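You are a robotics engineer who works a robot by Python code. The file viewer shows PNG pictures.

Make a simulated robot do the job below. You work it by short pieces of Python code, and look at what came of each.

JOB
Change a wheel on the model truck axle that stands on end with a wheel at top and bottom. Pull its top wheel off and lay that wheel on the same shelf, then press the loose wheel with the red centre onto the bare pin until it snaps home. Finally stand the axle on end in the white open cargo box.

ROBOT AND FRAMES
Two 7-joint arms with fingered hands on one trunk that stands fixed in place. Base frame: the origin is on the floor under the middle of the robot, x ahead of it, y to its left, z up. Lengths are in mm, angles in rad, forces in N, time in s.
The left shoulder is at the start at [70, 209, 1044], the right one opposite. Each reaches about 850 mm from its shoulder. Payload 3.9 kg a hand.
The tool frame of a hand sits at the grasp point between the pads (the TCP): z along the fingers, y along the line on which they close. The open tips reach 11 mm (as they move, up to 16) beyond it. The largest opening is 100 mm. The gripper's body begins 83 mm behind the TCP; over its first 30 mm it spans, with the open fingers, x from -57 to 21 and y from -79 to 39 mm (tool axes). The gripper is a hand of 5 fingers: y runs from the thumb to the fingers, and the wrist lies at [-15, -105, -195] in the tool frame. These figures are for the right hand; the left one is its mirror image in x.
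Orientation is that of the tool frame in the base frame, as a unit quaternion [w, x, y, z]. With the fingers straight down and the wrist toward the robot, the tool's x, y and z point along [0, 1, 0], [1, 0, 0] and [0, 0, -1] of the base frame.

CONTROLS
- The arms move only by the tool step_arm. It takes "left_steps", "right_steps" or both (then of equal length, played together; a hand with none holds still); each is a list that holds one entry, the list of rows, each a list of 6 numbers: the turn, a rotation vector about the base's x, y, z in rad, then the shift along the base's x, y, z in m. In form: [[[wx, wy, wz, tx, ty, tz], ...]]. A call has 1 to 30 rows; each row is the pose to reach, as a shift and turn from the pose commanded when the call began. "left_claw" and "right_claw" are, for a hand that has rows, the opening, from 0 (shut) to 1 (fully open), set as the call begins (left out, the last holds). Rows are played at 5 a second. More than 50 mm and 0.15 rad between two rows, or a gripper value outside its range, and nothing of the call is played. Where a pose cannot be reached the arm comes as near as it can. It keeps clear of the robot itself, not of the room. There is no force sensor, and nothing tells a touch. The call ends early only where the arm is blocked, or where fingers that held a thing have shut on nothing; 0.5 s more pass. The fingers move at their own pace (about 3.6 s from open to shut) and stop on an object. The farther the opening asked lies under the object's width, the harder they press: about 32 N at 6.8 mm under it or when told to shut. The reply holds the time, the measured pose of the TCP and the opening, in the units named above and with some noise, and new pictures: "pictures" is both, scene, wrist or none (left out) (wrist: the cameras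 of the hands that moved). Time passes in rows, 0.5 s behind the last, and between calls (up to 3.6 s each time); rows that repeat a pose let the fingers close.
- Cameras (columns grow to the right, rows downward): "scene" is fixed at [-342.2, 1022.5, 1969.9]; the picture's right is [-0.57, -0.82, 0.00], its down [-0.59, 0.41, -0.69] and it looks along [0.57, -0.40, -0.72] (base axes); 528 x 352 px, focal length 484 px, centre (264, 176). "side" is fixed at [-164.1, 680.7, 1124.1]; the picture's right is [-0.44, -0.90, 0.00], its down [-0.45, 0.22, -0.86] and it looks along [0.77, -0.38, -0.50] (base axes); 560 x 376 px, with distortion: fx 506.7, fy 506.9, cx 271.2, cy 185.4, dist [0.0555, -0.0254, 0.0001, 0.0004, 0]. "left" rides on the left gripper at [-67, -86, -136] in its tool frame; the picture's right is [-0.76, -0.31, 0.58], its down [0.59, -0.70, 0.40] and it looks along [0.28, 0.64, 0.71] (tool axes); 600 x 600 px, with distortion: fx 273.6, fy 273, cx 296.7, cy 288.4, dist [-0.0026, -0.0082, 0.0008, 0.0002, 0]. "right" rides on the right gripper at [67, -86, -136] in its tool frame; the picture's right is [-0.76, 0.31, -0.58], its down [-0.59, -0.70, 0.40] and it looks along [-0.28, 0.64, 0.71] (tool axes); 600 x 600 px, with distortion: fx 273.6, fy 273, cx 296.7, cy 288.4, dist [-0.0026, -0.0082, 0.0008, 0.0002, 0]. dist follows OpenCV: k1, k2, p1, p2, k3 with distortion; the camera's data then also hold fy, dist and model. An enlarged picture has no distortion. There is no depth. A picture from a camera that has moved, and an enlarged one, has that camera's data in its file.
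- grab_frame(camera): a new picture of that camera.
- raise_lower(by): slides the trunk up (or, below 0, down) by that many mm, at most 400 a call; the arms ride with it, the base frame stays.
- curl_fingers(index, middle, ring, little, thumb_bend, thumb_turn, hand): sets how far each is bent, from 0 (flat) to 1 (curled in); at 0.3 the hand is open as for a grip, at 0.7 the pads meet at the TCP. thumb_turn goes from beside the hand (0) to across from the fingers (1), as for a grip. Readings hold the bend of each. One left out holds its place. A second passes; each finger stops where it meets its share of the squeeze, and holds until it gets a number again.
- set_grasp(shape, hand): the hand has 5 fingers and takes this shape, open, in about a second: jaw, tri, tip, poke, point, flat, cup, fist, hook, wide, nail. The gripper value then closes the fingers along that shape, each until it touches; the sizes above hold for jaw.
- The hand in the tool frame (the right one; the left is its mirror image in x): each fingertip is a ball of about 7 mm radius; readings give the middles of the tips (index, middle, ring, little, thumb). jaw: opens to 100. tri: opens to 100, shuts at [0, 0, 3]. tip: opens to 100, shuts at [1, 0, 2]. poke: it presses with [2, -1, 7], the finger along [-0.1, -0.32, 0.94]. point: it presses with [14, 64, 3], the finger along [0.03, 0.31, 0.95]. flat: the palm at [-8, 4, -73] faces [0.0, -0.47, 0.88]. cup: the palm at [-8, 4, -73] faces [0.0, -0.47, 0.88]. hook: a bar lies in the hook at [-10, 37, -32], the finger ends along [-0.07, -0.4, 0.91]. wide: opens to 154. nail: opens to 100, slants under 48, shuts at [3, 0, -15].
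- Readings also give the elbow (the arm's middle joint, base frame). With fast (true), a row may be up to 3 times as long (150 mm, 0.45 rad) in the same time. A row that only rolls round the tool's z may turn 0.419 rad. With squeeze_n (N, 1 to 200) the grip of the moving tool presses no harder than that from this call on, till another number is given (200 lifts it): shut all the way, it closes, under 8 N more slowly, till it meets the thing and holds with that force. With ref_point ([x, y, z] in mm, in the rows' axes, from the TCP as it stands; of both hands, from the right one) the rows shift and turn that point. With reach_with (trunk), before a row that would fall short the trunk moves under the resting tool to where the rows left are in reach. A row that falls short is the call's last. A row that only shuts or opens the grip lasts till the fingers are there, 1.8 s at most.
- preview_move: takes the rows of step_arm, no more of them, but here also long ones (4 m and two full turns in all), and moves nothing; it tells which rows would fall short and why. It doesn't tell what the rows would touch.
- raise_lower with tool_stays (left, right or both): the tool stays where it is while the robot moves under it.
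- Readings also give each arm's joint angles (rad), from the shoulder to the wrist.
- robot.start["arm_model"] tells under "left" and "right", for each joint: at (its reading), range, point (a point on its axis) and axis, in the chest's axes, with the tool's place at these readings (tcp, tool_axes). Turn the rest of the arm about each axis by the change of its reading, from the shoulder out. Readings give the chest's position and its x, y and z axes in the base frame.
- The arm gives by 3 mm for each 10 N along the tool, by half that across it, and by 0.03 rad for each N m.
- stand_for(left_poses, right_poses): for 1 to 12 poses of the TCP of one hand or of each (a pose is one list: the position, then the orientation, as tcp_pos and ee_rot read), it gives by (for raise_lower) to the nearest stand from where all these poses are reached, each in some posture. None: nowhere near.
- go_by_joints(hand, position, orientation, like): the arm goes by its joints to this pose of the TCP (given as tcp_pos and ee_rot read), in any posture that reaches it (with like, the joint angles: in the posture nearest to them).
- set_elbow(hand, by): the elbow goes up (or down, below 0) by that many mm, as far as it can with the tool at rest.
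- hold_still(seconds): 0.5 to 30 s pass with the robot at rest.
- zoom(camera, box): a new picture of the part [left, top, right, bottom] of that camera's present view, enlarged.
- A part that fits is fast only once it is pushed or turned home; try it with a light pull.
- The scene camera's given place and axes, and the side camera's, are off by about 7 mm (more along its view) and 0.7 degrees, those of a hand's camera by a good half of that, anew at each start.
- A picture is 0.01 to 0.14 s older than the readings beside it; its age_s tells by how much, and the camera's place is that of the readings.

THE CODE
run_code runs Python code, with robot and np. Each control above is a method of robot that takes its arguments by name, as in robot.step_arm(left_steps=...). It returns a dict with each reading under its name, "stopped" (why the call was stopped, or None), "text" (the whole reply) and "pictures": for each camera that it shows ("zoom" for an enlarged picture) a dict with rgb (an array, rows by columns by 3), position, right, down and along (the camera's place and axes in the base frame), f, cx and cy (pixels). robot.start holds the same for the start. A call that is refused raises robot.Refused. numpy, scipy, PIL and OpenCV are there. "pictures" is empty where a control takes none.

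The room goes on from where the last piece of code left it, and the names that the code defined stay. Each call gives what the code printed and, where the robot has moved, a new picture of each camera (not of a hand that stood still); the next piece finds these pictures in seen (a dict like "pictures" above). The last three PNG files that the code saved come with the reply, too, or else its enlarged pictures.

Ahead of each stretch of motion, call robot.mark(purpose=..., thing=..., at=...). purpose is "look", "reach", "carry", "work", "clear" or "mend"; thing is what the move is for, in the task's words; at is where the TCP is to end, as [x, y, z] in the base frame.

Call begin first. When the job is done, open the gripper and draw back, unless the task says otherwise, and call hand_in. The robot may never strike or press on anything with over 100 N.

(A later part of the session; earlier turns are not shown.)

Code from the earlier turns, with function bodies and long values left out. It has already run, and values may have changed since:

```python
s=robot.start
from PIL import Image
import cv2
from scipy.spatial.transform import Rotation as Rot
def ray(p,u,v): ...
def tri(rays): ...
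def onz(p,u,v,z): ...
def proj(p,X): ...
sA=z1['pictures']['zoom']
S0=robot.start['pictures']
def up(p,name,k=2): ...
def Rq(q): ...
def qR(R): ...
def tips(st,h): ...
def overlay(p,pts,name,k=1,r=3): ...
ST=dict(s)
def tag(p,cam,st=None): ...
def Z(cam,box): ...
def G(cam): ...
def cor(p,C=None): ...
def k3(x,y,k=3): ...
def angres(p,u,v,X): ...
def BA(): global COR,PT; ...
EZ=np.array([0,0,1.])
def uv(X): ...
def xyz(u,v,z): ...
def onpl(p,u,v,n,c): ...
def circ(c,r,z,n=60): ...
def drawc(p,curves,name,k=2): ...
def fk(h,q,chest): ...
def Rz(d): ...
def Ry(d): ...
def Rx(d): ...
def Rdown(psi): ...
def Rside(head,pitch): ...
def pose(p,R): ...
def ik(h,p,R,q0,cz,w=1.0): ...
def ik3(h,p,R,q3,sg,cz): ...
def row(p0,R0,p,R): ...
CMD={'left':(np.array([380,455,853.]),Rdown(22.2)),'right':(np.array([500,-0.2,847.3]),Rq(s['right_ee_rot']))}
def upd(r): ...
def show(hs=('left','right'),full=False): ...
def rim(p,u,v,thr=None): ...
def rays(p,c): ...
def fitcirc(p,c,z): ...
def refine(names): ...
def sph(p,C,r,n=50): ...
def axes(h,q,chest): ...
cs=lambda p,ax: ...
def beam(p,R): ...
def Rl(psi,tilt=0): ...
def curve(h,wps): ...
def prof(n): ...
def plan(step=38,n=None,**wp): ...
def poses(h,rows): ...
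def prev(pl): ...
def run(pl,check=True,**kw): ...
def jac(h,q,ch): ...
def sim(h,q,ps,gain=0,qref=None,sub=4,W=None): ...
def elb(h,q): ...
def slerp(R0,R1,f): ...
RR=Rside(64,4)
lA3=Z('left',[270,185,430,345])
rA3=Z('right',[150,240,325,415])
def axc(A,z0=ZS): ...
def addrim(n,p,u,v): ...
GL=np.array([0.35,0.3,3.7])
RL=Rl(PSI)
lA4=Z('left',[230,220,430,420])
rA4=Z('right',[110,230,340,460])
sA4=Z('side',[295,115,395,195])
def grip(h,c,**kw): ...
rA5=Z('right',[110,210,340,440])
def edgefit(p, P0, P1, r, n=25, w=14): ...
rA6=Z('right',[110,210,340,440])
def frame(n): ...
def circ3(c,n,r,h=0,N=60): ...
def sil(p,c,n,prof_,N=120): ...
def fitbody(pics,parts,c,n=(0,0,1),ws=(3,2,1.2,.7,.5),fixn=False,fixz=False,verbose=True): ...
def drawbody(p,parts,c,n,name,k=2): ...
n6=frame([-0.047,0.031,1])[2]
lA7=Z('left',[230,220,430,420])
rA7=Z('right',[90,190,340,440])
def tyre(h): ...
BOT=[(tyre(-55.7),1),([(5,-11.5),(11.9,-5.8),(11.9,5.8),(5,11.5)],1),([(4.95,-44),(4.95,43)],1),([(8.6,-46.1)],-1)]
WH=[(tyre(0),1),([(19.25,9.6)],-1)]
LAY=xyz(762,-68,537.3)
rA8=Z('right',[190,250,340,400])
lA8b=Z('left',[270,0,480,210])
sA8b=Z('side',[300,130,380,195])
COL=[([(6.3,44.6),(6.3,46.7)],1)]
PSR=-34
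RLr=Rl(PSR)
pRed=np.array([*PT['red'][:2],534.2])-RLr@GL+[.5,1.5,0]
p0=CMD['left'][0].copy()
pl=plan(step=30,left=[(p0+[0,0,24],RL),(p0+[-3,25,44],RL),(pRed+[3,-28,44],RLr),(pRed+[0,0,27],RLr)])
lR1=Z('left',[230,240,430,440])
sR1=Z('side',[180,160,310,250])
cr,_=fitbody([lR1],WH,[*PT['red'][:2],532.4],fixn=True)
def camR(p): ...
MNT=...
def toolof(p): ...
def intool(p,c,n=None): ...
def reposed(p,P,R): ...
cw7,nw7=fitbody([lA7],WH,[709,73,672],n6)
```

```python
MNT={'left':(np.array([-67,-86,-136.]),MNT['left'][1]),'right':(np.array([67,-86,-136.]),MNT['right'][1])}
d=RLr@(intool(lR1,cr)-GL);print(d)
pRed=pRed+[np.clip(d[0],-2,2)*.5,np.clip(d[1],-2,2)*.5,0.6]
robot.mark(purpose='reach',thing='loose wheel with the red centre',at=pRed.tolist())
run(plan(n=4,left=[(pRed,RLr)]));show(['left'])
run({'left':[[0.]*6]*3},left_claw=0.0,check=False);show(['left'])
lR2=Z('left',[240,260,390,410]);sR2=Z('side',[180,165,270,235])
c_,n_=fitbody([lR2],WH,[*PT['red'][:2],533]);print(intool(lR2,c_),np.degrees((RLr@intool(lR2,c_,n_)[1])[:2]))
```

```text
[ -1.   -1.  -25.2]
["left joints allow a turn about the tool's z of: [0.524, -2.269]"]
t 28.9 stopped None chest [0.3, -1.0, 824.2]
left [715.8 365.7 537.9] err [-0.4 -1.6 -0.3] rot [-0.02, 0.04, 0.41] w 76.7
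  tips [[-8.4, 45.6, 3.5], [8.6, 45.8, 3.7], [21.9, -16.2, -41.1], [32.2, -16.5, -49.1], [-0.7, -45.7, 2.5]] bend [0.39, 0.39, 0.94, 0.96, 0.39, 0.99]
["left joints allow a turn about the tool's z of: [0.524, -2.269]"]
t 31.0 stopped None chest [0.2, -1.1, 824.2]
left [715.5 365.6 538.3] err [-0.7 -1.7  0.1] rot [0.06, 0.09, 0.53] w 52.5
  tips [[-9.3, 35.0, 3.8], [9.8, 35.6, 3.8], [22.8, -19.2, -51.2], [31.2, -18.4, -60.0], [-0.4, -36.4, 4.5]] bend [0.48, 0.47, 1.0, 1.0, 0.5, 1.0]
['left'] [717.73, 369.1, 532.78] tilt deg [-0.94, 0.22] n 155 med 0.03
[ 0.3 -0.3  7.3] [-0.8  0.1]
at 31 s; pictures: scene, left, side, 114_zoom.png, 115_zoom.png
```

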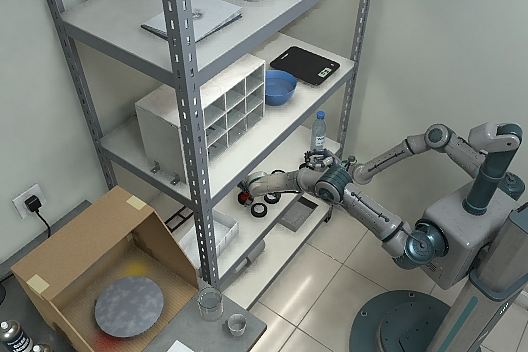

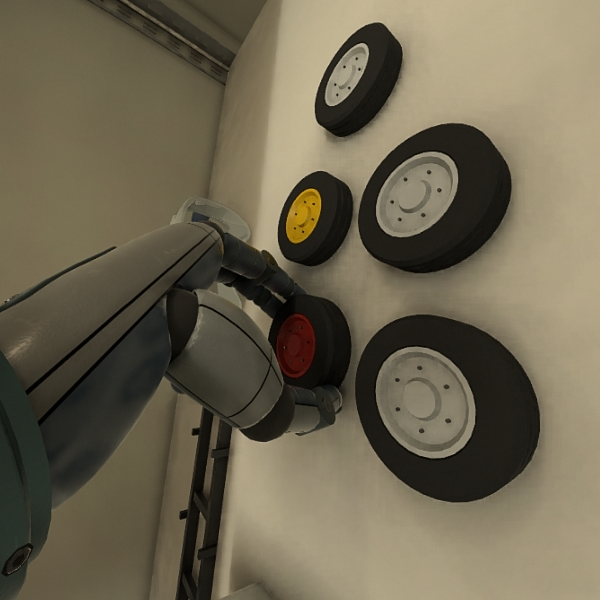

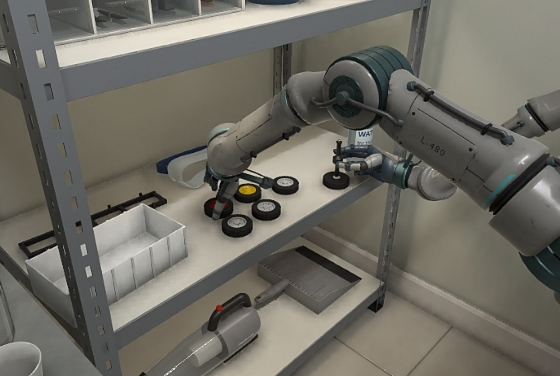

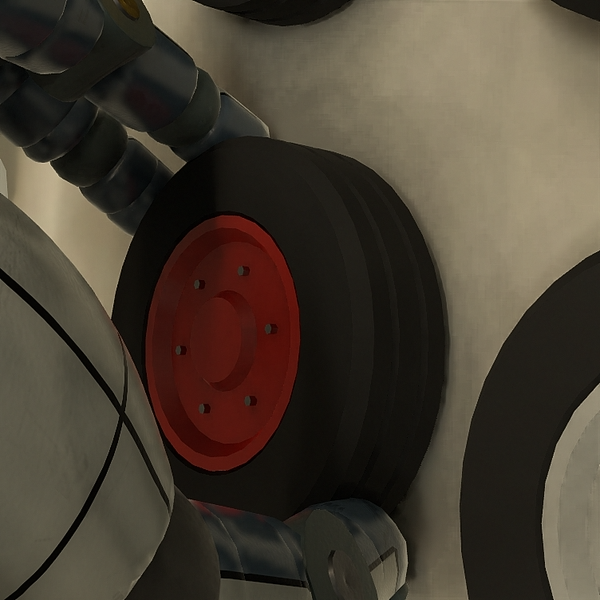

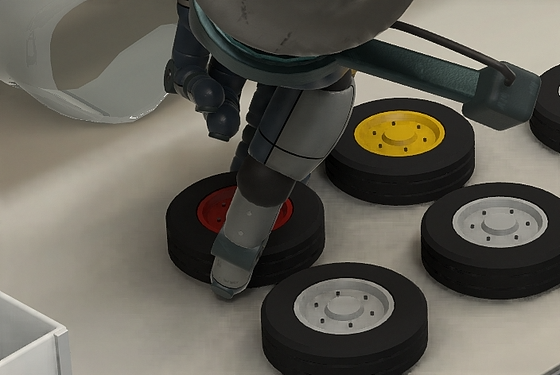

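```python
AX=np.array([709.8,71.1]);WT=np.array([0.3,-0.3,7.0])
pH=np.array([*AX,655.0])-RL@WT+[.7,1.5,0]
robot.mark(purpose='carry',thing='loose wheel with the red centre',at=pH.tolist())
p0=CMD['left'][0].copy()
pl=plan(step=28,left=[(p0+[0,0,24],RLr),(p0+[-2,-50,75],RLr),(pH+[2,110,4],RL),(pH+[0,22,9],RL),(pH,RL)])
print([p.round().tolist() for p,R in poses('left',pl['left'])],[beam(*x)[0] for x in poses('left',pl['left'])])
run(pl);show(full=True)
def views():
    return Z('left',[240,255,460,435]),Z('right',[135,210,325,400]),Z('side',[296,115,388,195]),Z('scene',[285,135,335,180])
l9,r9,s9,c9=views()
up(l9,'a.png',1);up(r9,'b.png',2);up(s9,'c.png',2)
```

```text
[[716.0, 367.0, 546.0], [716.0, 367.0, 564.0], [716.0, 354.0, 587.0], [715.0, 332.0, 604.0], [714.0, 310.0, 618.0], [713.0, 286.0, 631.0], [713.0, 262.0, 643.0], [712.0, 236.0, 653.0], [712.0, 211.0, 660.0], [711.0, 184.0, 665.0], [711.0, 157.0, 668.0], [710.0, 130.0, 669.0], [709.0, 103.0, 670.0], [709.0, 84.0, 669.0], [709.0, 74.0, 663.0], [709.0, 70.0, 662.0]] [120.0, 101.6, 78.8, 62.2, 47.8, 34.6, 23.0, 13.1, 5.9, 3.1, 4.7, 8.5, 14.1, 20.0, 26.2, 28.2]
Traceback (most recent call last):
  File "code39", line 8, in <module>
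    run(pl);show(full=True)
    ~~~^^^^
  File "code17", line 35, in run
    assert 'every row is in reach' in t,t
           ^^^^^^^^^^^^^^^^^^^^^^^^^^^^
AssertionError: left hand would fall short: row 15 (row 15: the arm would meet the robot's body; short by 7.0 mm and 0.0 rad; another posture of the arm reaches the last pose; with reach_with the robot looks for a place from which the rows are in reach)
left fingertips at the last pose, as now bent (base frame): [[732.0, 42.0, 654.0], [743.0, 57.0, 661.0], [696.0, 83.0, 717.0], [699.0, 87.0, 728.0], [680.0, 90.0, 657.0]]
at 31 s; pictures: scene, side
```

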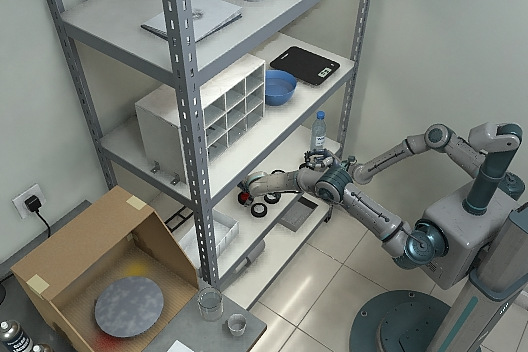

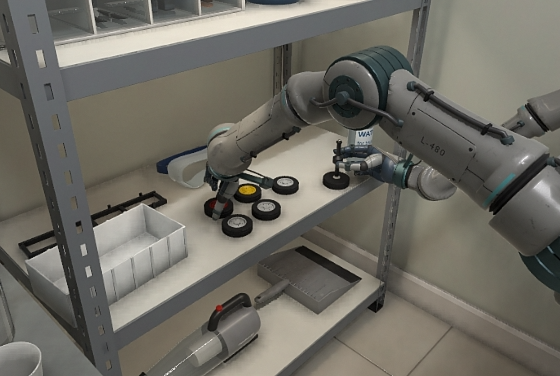

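```python
def carry(psi,bow):
    R=Rl(psi);pH=np.array([*AX,655.0])-R@WT+[.7,1.5,0];p0=CMD['left'][0].copy()
    return R,pH,plan(step=28,left=[(p0+[0,0,24],RLr),(p0+[-bow*.5,-55,62],slerp(RLr,R,.4)),(pH+[-bow,115,-16],R),(pH+[-bow*.3,30,6],R),(pH,R)])
for psi in(-36,-40,-44):
  for bow in(15,):
    R,pH,pl=carry(psi,bow)
    ext={'left':pl['left']+[row(*CMD['left'],pH+d,R) for d in([0,-3,-10],[-3,-3,-22])]}
    qs=sim('left',ST['left_joint angles'],poses('left',ext['left']))
    print(psi,bow,min(beam(*x)[0] for x in poses('left',pl['left'])),np.round(qs[-1],3).tolist(),prev(ext).split('\n')[0])
```

```text
-36 15 18.9 [2.294, -0.401, -0.137, 1.292, -2.372, 0.421, 1.924] left hand would fall short: row 15 (row 15: the arm would meet the robot's body; short by 10.0 mm and 0.0 rad; another posture of the arm reaches the last pose; with reach_with the robot looks for a place from which the rows are in reach)
-40 15 16.2 [2.292, -0.385, -0.132, 1.292, -2.293, 0.451, 1.758] every row is in reach
-44 15 13.3 [2.292, -0.326, -0.086, 1.289, -2.314, 0.46, 1.663] every row is in reach
at 31 s; pictures: scene, side
```

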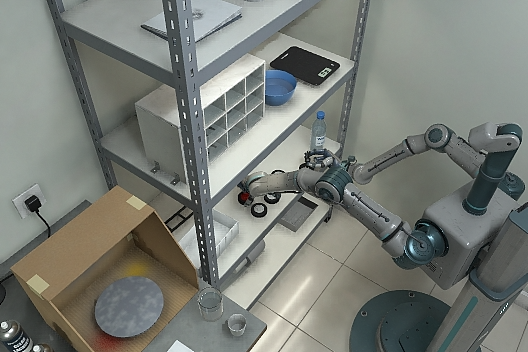

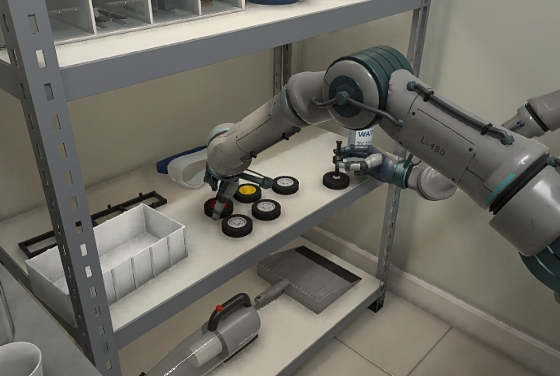

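```python
RL=Rl(-44);pH=np.array([*AX,655.0])-RL@WT+[.7,1.5,0];p0=CMD['left'][0].copy()
pl=plan(step=28,left=[(p0+[0,0,24],RLr),(p0+[-18,-55,60],slerp(RLr,RL,.4)),(pH+[-34,125,-22],RL),(pH+[-20,48,2],RL),(pH,RL)])
bm=[beam(*x)[0] for x in poses('left',pl['left'])];print([p.round().tolist() for p,R in poses('left',pl['left'])],bm)
ext={'left':pl['left']+[row(*CMD['left'],pH+d,RL) for d in([0,-3,-10],[-3,-3,-22])]}
assert min(bm)>15 and 'every row' in prev(ext)
robot.mark(purpose='carry',thing='loose wheel with the red centre',at=pH.tolist())
run(pl);show(full=True)
def views():
    v=Z('left',[240,255,460,435]),Z('right',[135,210,325,400]),Z('side',[296,115,388,195]),Z('scene',[285,135,335,180])
    up(v[0],'a.png',1);up(v[1],'b.png',2);up(v[2],'c.png',2);return v
l9,r9,s9,c9=views()
```

```text
[[716.0, 367.0, 546.0], [716.0, 367.0, 564.0], [710.0, 349.0, 582.0], [702.0, 326.0, 592.0], [695.0, 302.0, 603.0], [689.0, 278.0, 613.0], [683.0, 253.0, 621.0], [678.0, 228.0, 629.0], [675.0, 203.0, 637.0], [676.0, 177.0, 646.0], [680.0, 153.0, 656.0], [687.0, 127.0, 663.0], [694.0, 102.0, 663.0], [702.0, 84.0, 663.0], [707.0, 74.0, 662.0], [709.0, 71.0, 662.0]] [120.0, 101.8, 83.9, 73.5, 62.8, 53.1, 45.5, 40.1, 35.9, 31.3, 25.6, 22.3, 22.8, 22.3, 22.1, 22.1]
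["left joints allow a turn about the tool's z of: [0.873, 0.0]"]
t 35.0 stopped None chest [-0.7, 0.1, 824.0]
left [707.6  67.6 663. ] err [-1.3 -2.9  1.5] rot [0.02, -0.02, 0.32] w 52.0
  tips [[-10.2, 35.3, 3.9], [8.1, 35.9, 4.1], [22.9, -19.8, -54.9], [32.7, -16.8, -62.7], [1.8, -36.6, 4.3]] bend [0.48, 0.47, 1.0, 1.0, 0.5, 1.0]
  q [2.332, -0.309, -0.065, 1.279, -2.435, 0.489, 1.756] elbow [289.5, 124.6, 993.7]
right [711.6  66.9 587.7] err [ 0.2 -0.7 -0.1] rot [-0.2, -0.11, 0.03] w 34.0
  tips [[8.7, 24.2, 4.0], [-9.3, 23.8, 5.0], [-24.2, -17.1, -41.3], [-33.2, -16.3, -49.8], [0.0, -24.7, 3.3]] bend [0.57, 0.57, 0.94, 0.96, 0.56, 1.0]
  q [1.635, 0.164, 0.684, 1.274, -0.81, 0.972, 0.86] elbow [358.1, -240.8, 820.0]
at 35 s; pictures: scene, left, side, a.png, b.png, c.png
```

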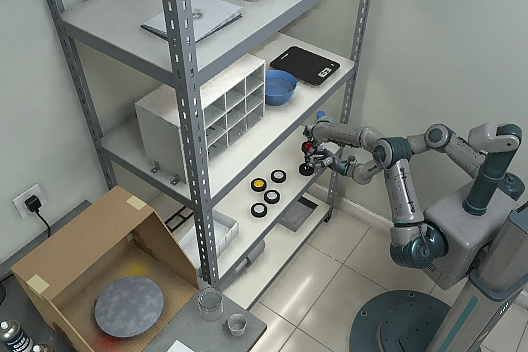

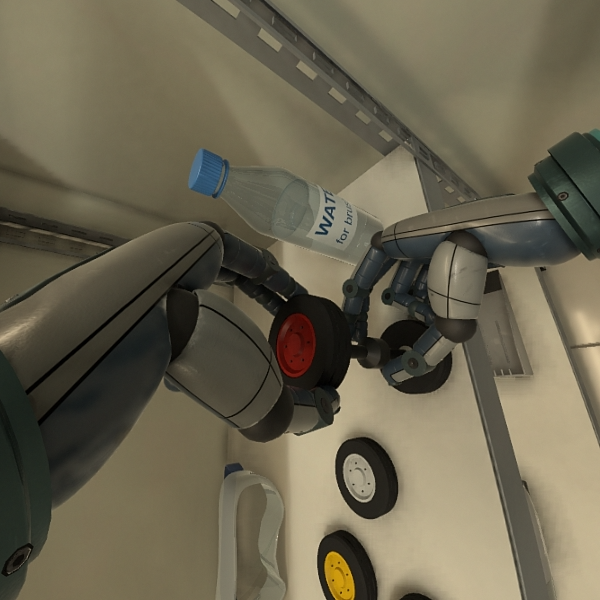

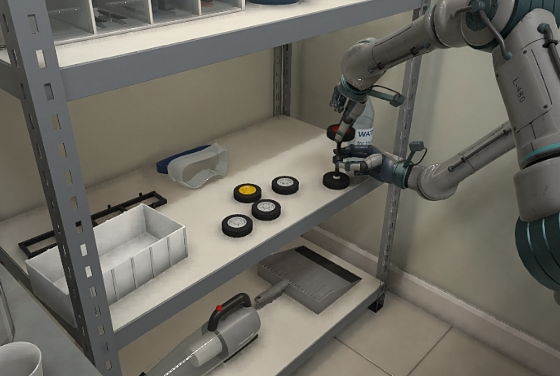

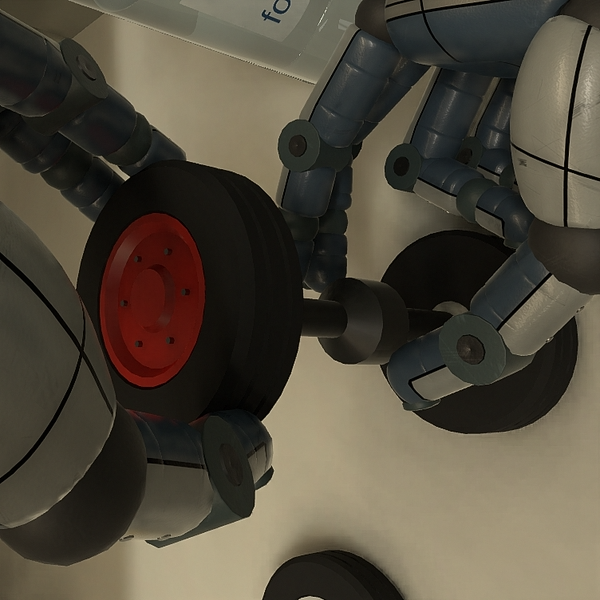

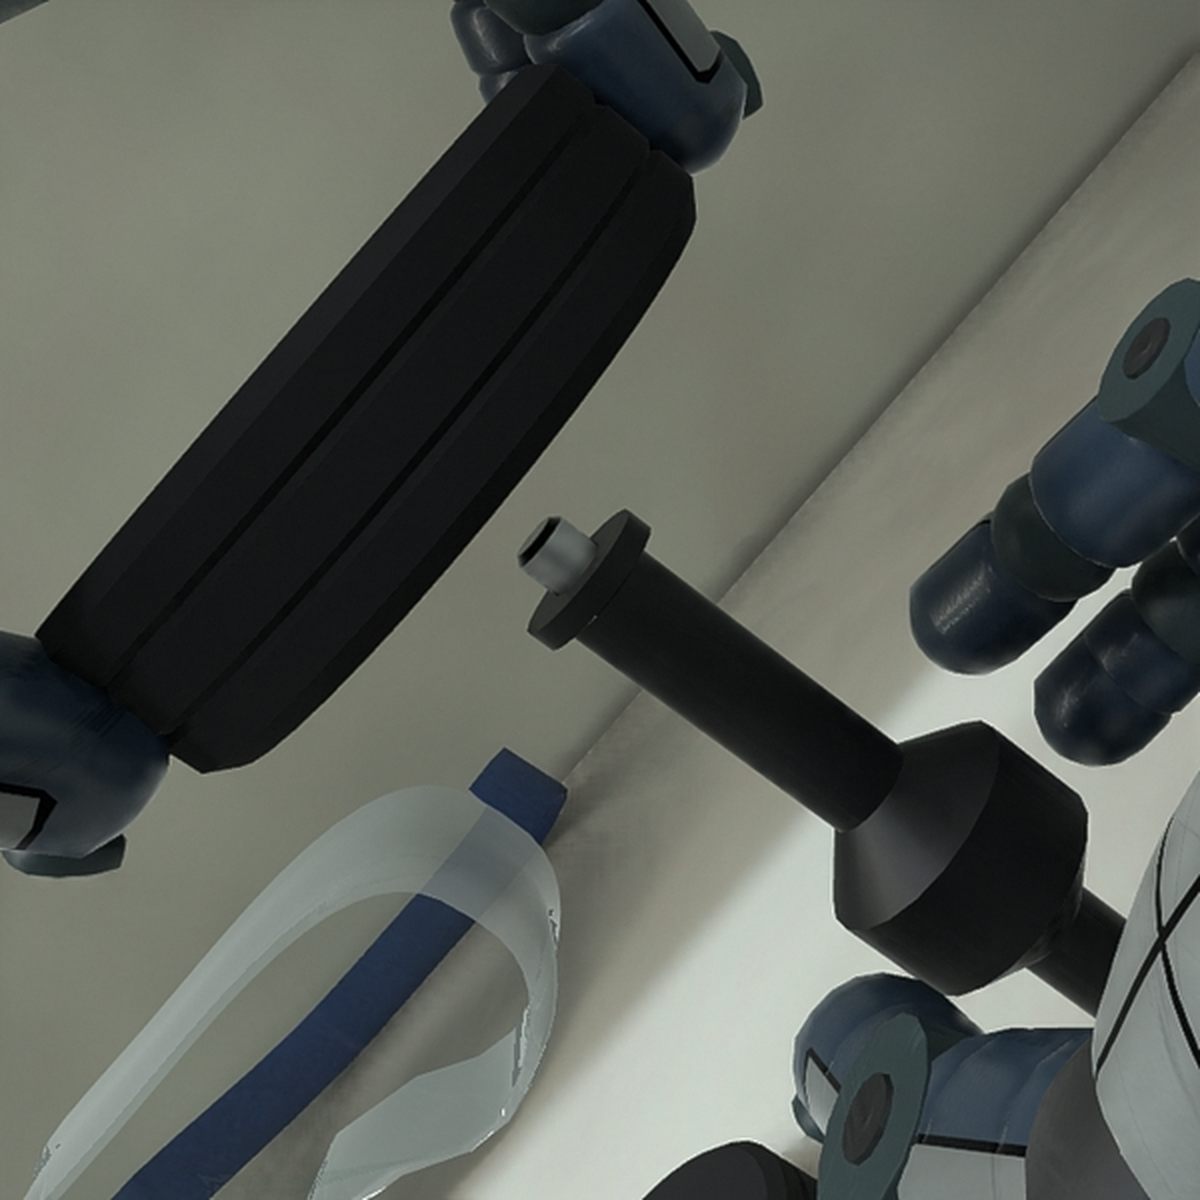

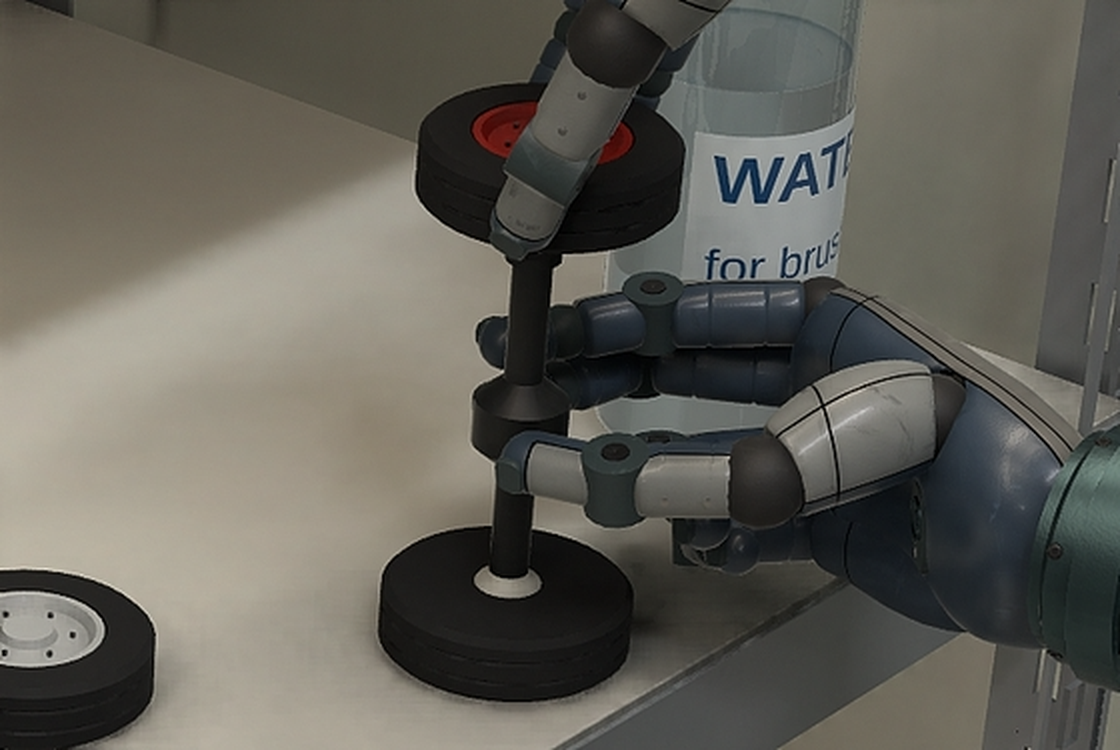

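```python
def offset(pics,ca0,cw0,parts=None,draw=False):
    A_=[];b_=[];N=[]
    for i,p in enumerate(pics):
        far=p['cam'] in('side','scene')
        ca,na=fitbody([p],parts or BOT+COL,ca0,fixn=True,fixz=far,ws=(3,3,2,1.2,.7,.5),verbose=False)
        cw,nw=fitbody([p],WH,np.array(cw0)+ca-ca0,fixz=far,ws=(3,3,2,1.2,.7,.5),verbose=False)
        lat=np.cross(EZ,ca-cor(p)['position']);lat/=np.linalg.norm(lat)
        d=cw-9.6*nw-ca;A_.append(lat[:2]);b_.append(d@lat)
        print(p['cam'],'axle',ca,'hole-axle',np.round(d,2).tolist(),'lat',np.round(lat[:2],2).tolist(),round(d@lat,2),'tilt',np.round(np.degrees(nw[:2]),2).tolist(),'lat tilt',round(np.degrees(nw@lat),2))
        if draw and i<3: drawc(p,[sil(p,ca,na,pr)[0][::2] for pr,sg in BOT+COL]+[sil(p,cw,nw,pr)[0][::2] for pr,sg in WH],'abc'[i]+'.png',2)
    x=np.linalg.lstsq(np.array(A_),np.array(b_),rcond=None)[0];print('offset',np.round(x,2).tolist(),'res',np.round(np.array(A_)@x-b_,2).tolist());return x
print('reference, old wheel seated');offset([lA4,rA4,sA4],PT['diff'],PT['diff']+[0,0,55.7],BOT);offset([lA3,rA3,sA],PT['diff'],PT['diff']+[0,0,55.7],BOT)
print('now');off=offset([l9,r9,s9],np.array([*AX,588]),[AX[0]-1,AX[1]-1.5,656],draw=True)
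```

```text
reference, old wheel seated
left axle [711.3  71.  590.9] hole-axle [1.18, 0.36, 43.77] lat [-0.28, 0.96] 0.02 tilt [-1.01, -0.37] lat tilt -0.07
right axle [710.2  70.3 588.9] hole-axle [-2.32, -1.38, 46.5] lat [-0.53, 0.85] 0.05 tilt [1.49, 0.96] lat tilt 0.03
side axle [712.6  70.5 587.9] hole-axle [-0.6, -0.11, 46.1] lat [0.57, 0.82] -0.43 tilt [-0.22, 0.81] lat tilt 0.55
offset [-0.47, -0.18] res [-0.05, 0.05, 0.02]
left axle [710.6  70.5 589.4] hole-axle [2.73, -0.89, 43.76] lat [0.14, 0.99] -0.5 tilt [-0.97, 0.99] lat tilt 0.85
right axle [711.6  70.4 588.6] hole-axle [7.29, 7.9, 44.9] lat [-0.58, 0.81] 2.14 tilt [0.7, -0.26] lat tilt -0.62
side axle [712.8  70.3 587.9] hole-axle [-0.76, 0.02, 46.1] lat [0.57, 0.82] -0.41 tilt [-0.09, 0.62] lat tilt 0.46
offset [-2.38, 0.52] res [0.7, -0.33, -0.51]
now
left axle [707.7  71.8 591.6] hole-axle [2.06, -1.57, 53.75] lat [-0.15, 0.99] -1.87 tilt [-0.89, -0.34] lat tilt -0.2
right axle [708.4  70.1 590.5] hole-axle [5.94, 3.66, 58.59] lat [-0.54, 0.84] -0.11 tilt [-1.48, -0.74] lat tilt 0.18
side axle [710.   71.2 588. ] hole-axle [-1.01, -2.39, 58.4] lat [0.57, 0.82] -2.54 tilt [-1.19, 0.74] lat tilt -0.07
offset [-2.12, -1.83] res [0.39, -0.29, -0.17]
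at 35 s; pictures: a.png, b.png, c.png
```

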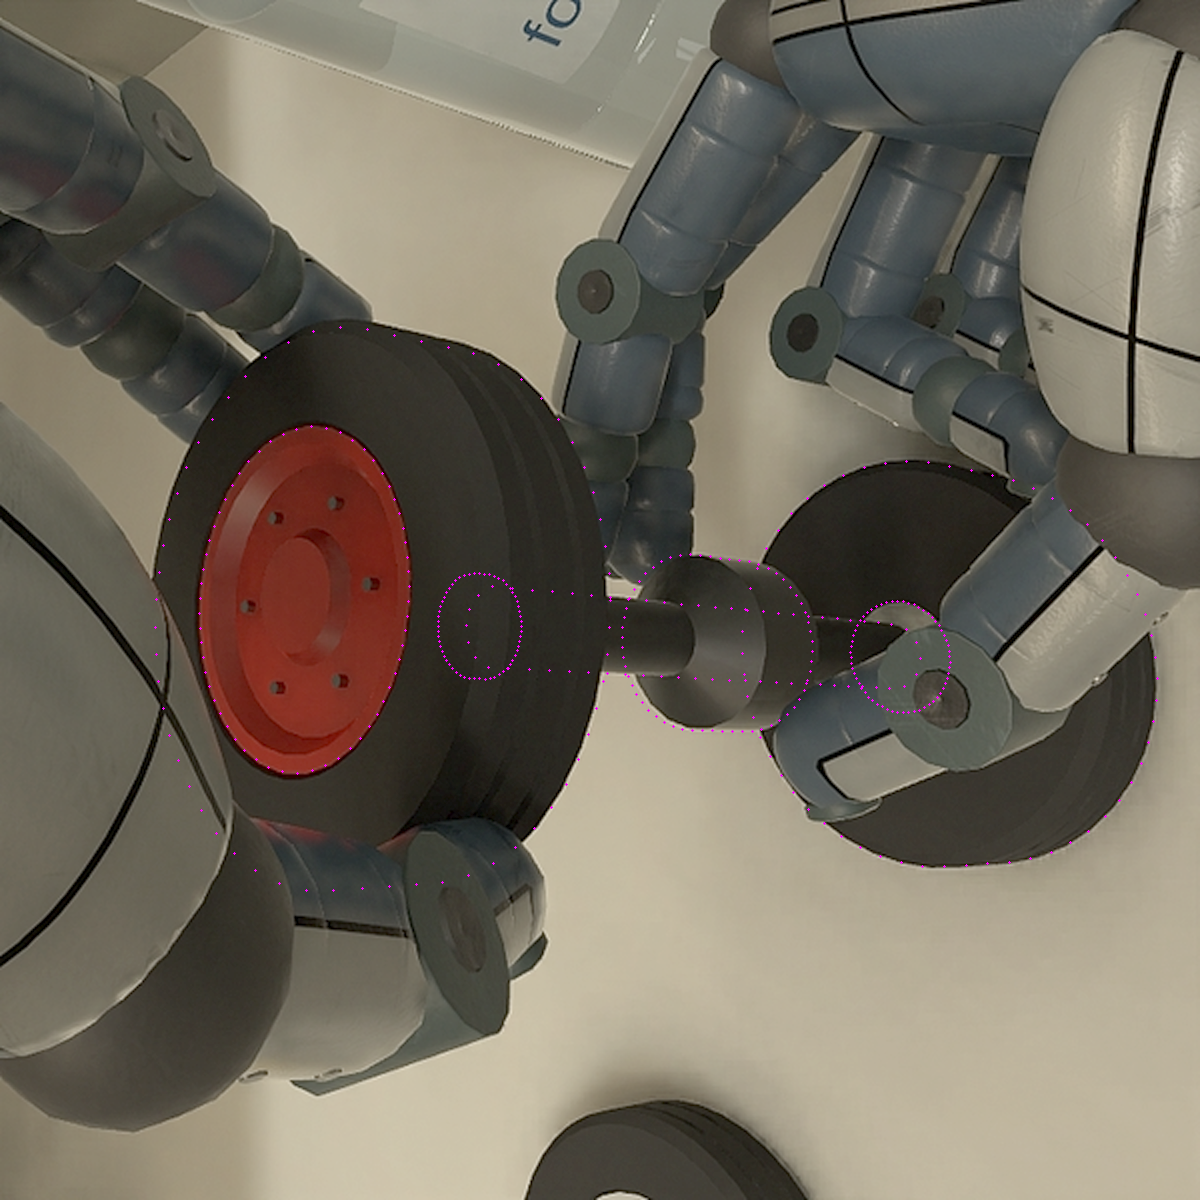

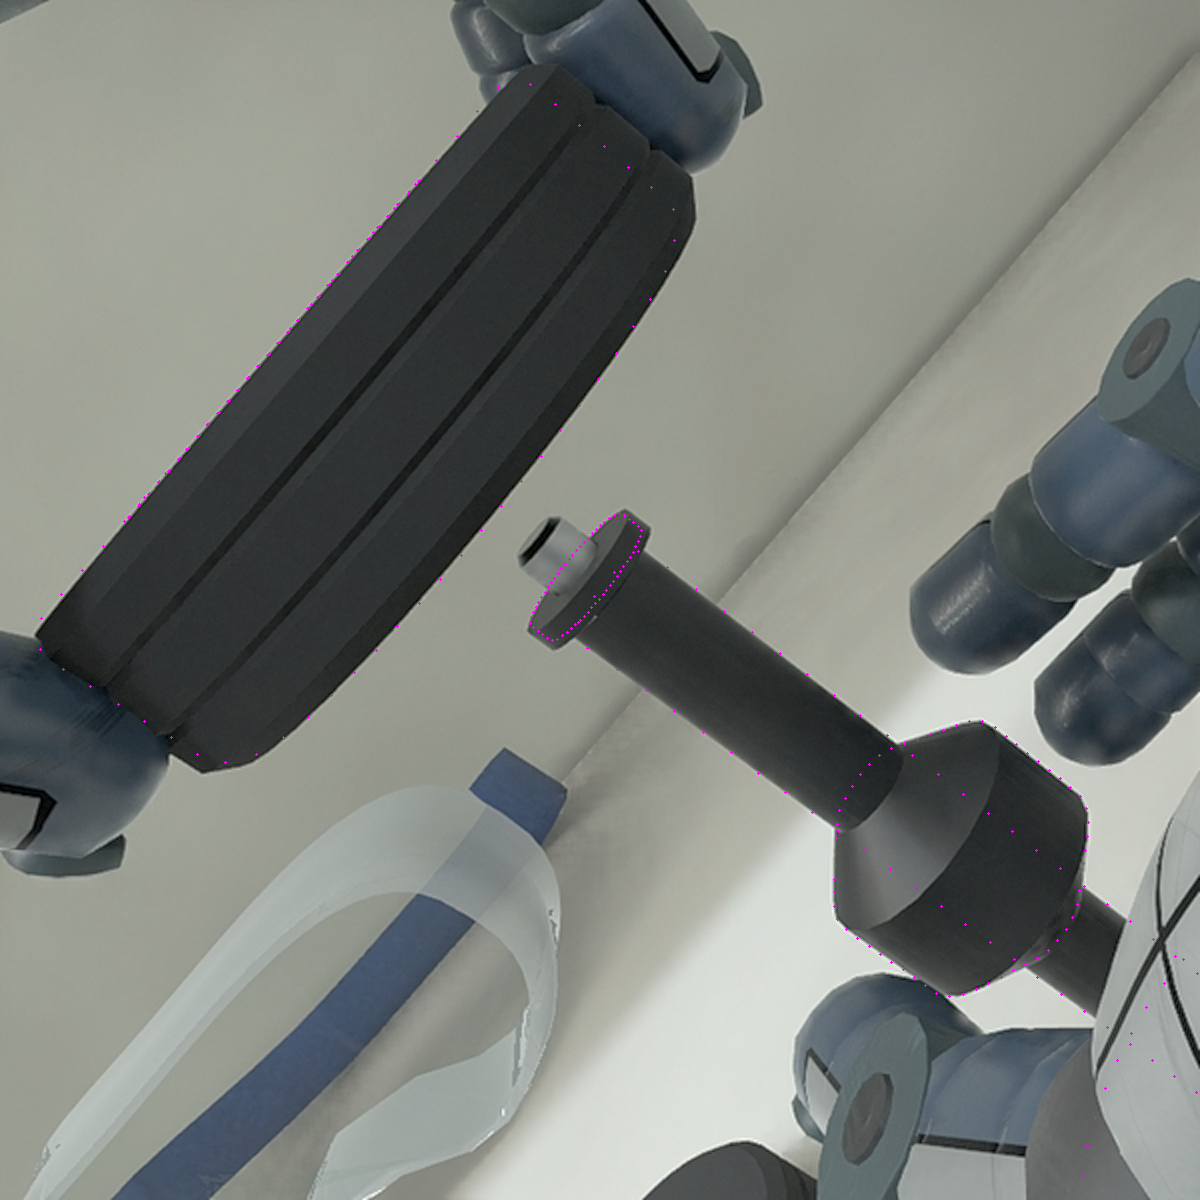

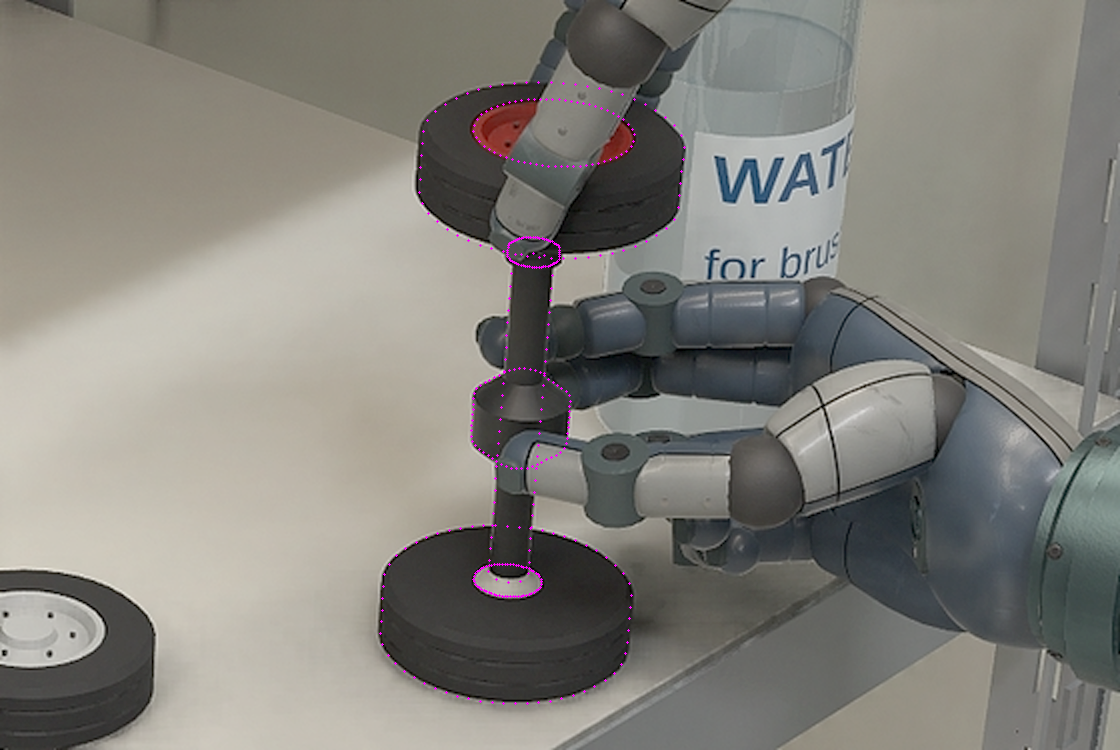

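```python
def az(p,x,y): d=ray(cor(p),*k3(x,y,2))[1];return np.arctan2(d[1],d[0])
D=np.hypot(*(AX-cor(r9)['position'][:2]))
ap=(az(r9,555,516)+az(r9,519,563))/2;ac=(az(r9,638,517)+az(r9,541,641))/2
for a,b in(((578,82),(90,681)),((625,124),(137,712)),((675,164),(185,763))):
    a1,a2=az(r9,*a),az(r9,*b);print(round(((a1+a2)/2-ap)*D,2),round(((a1+a2)/2-ac)*D,2),'dist',round(31.3/np.sin((a2-a1)/2),1),round(D,1))
Ds=np.hypot(*(AX-cor(s9)['position'][:2]))
print('side',((az(s9,416,160)+az(s9,684,170))/2-(az(s9,379,607)+az(s9,633,620))/2)*Ds,((az(s9,416,160)+az(s9,684,170))/2-(az(s9,510,290)+az(s9,551,292))/2)*Ds)
s9b=Z('side',[308,120,372,163]);up(s9b,'a.png',2);up(c9,'b.png',2)
```

```text
-1.61 -1.57 dist 155.9 157.1
-1.54 -1.51 dist 156.0 157.1
-1.01 -0.97 dist 152.5 157.1
side -2.036058547726467 -2.1626745957842837
at 35 s; pictures: a.png, b.png
```

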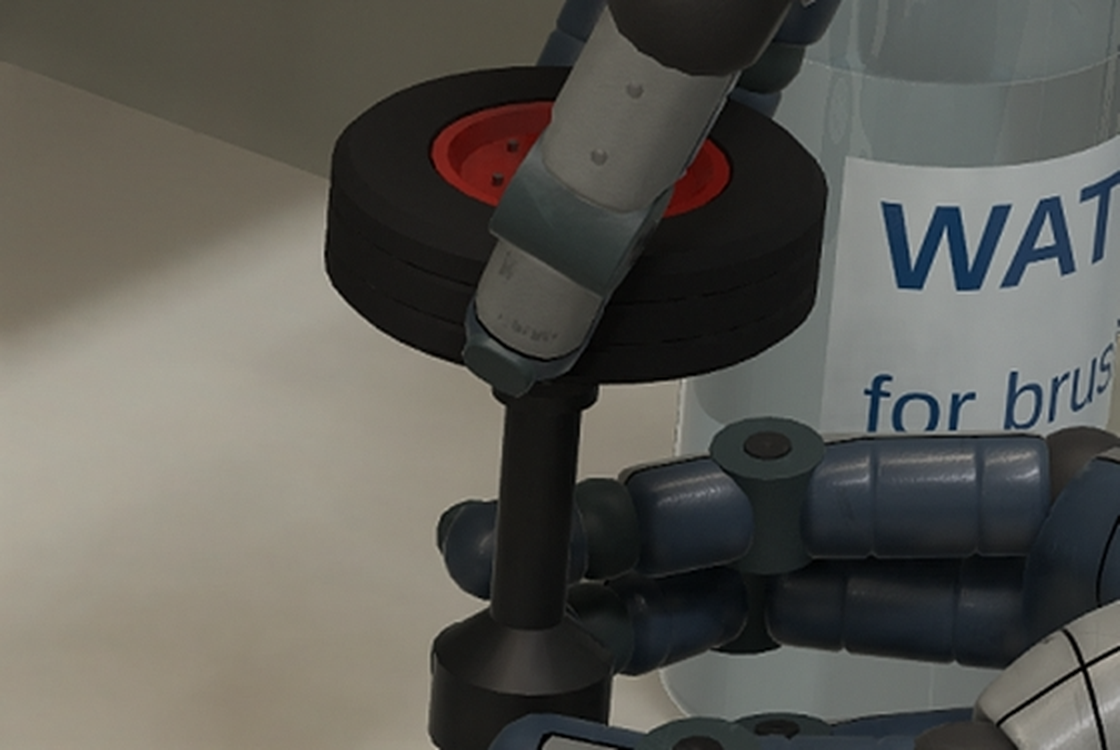

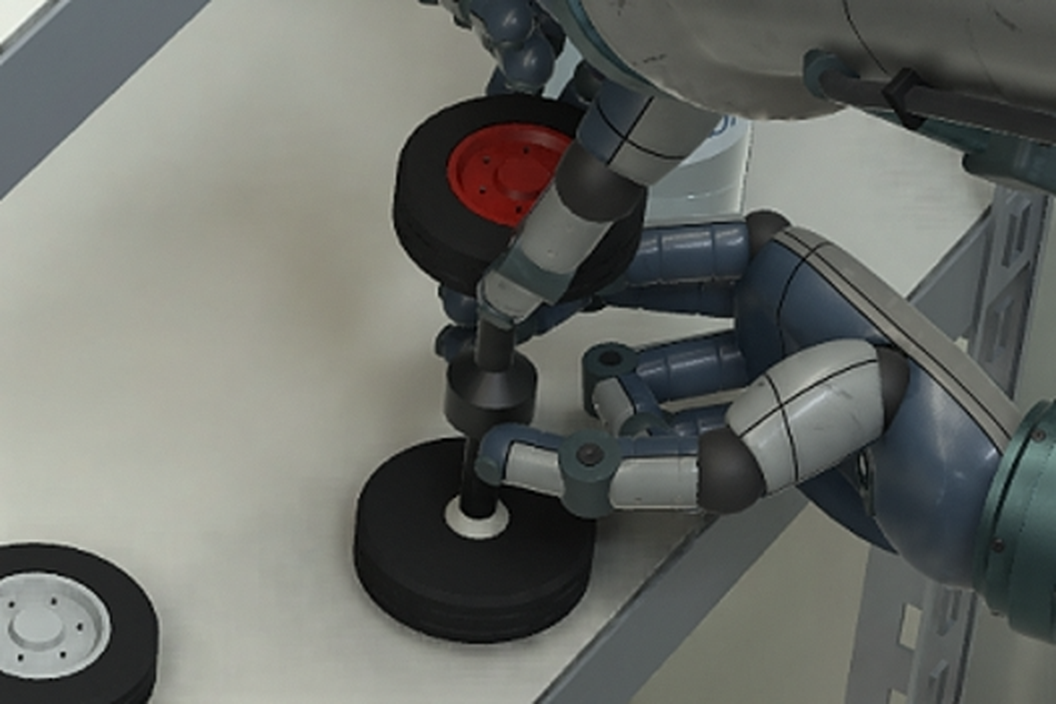

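```python
p1=CMD['left'][0]+[.55,2.1,-6]
robot.mark(purpose='carry',thing='loose wheel with the red centre',at=p1.tolist())
run(plan(n=3,left=[(p1,RL)]));show(['left'])
l10,r10,s10,c10=views()
off=offset([l10,r10,s10],np.array([*AX,588]),[AX[0],AX[1],650])
```

```text
["left joints allow a turn about the tool's z of: [0.873, 0.0]"]
t 36.0 stopped None chest [-0.7, 0.1, 824.0]
left [706.9  71.1 655.5] err [-2.6 -1.5 -0. ] rot [0.02, -0.02, 0.32] w 52.7
  tips [[-7.9, 36.0, 3.3], [8.1, 35.9, 4.1], [22.9, -19.8, -54.9], [32.7, -16.8, -62.7], [-3.1, -36.4, 3.9]] bend [0.47, 0.47, 1.0, 1.0, 0.5, 0.98]
left axle [709.   72.9 589. ] hole-axle [0.95, -0.06, 49.29] lat [-0.13, 0.99] -0.18 tilt [-1.75, 0.64] lat tilt 0.87
right axle [708.2  69.9 590.5] hole-axle [-2.12, -3.55, 50.89] lat [-0.54, 0.84] -1.85 tilt [0.02, 1.98] lat tilt 1.66
side axle [710.   71.2 588. ] hole-axle [-3.25, 1.93, 52.4] lat [0.57, 0.82] -0.25 tilt [-1.37, 0.6] lat tilt -0.29
offset [1.25, -0.76] res [-0.73, 0.54, 0.34]
at 36 s; pictures: scene, left, side, a.png, b.png, c.png
```

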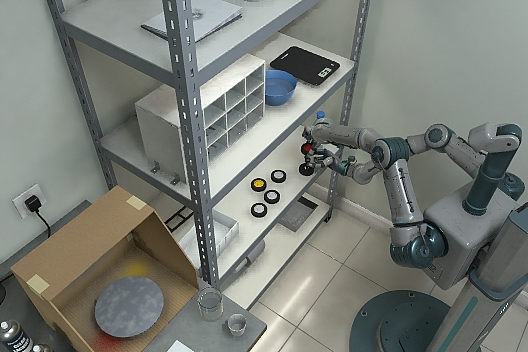

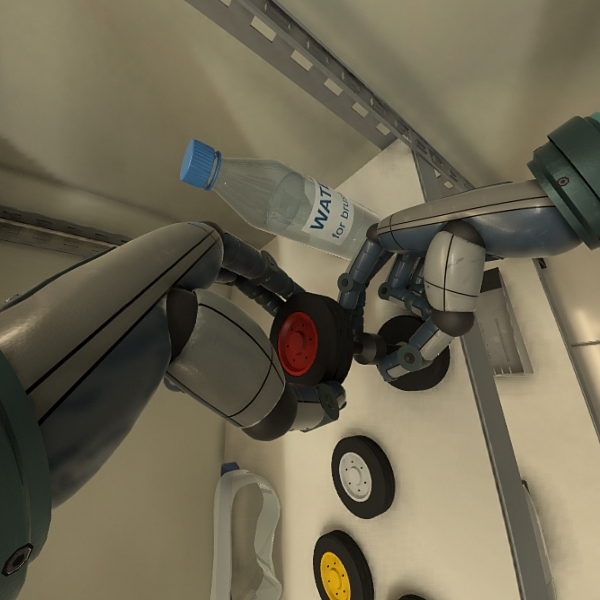

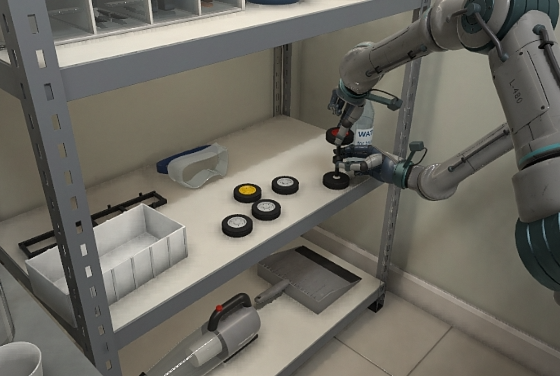

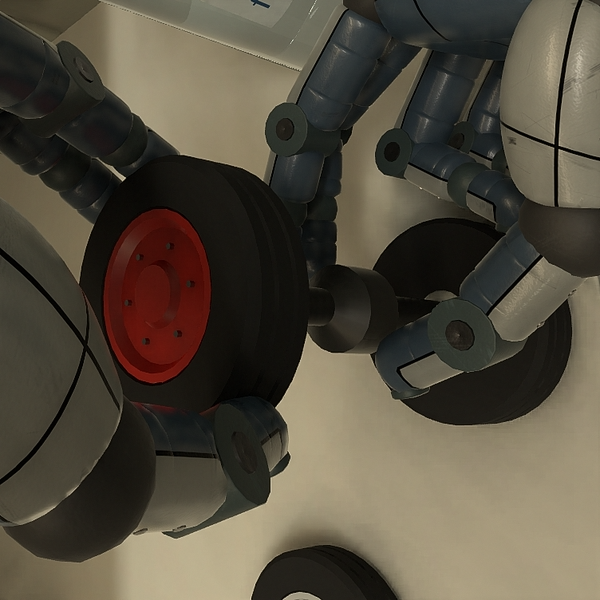

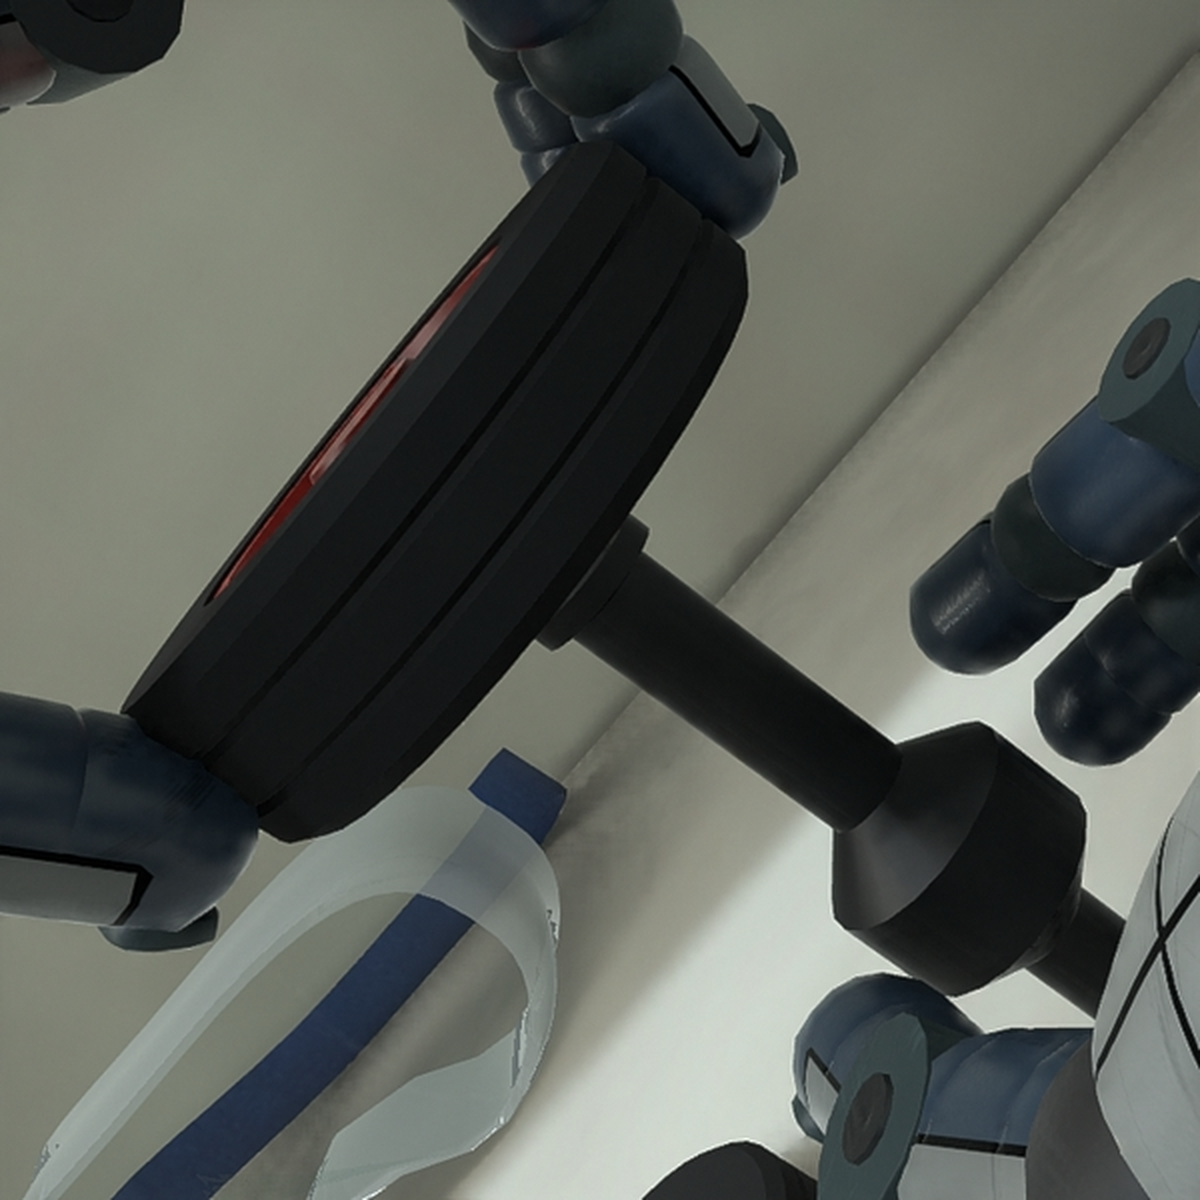

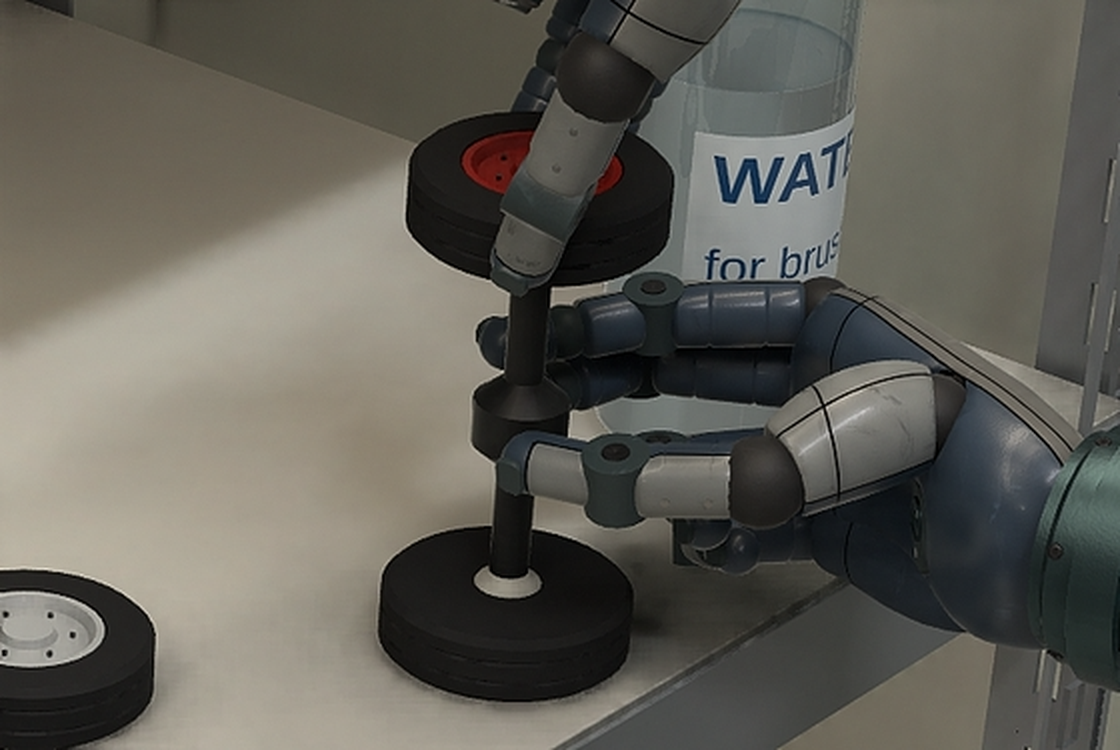

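```python
ac=(az(r10,648,553)+az(r10,577,638))/2
for a,b in(((630,158),(170,748)),((677,197),(226,784)),((725,235),(272,835)),((501,240),(205,605))):
    a1,a2=az(r10,*a),az(r10,*b);print(round(((a1+a2)/2-ac)*D,2),'dist',round(31.3/np.sin((a2-a1)/2),1),round(D,1),'right edge only',round((a1-ac+np.arcsin(31.3/D))*D,2))
ac9=(az(r9,648,553)+az(r9,577,638))/2;print([(round((az(r9,*a)-ac9+np.arcsin(31.3/156))*D,2)) for a in((578,82),(625,124),(675,164))])
def bright(p,name,k=2,g=.45):
    im=cv2.resize(p['rgb'],None,fx=k,fy=k,interpolation=cv2.INTER_CUBIC);Image.fromarray((255*np.clip(im/160.,0,1)**g).astype(np.uint8)).save(name)
bright(r10,'a.png')
for p in(lR2,l9,l10):
    P,R=toolof(p);c_,n_=fitbody([p],WH,P+R@WT,verbose=False);print(np.round(intool(p,c_),2).tolist(),np.degrees((RL@intool(p,c_,n_)[1])[:2]))
```

```text
-0.03 dist 158.6 157.1 right edge only 0.27
-0.08 dist 158.3 157.1 right edge only 0.18
0.52 dist 154.4 157.1 right edge only -0.04
0.95 dist 252.5 157.1 right edge only 12.94
[np.float64(-1.57), np.float64(-1.48), np.float64(-1.69)]
[0.29, -0.3, 7.22] [-0.7  0.3]
[0.46, 0.4, 8.05] [-0.7 -0.3]
[-1.13, 0.69, 7.97] [-1.4  0.7]
at 36 s; pictures: a.png
```

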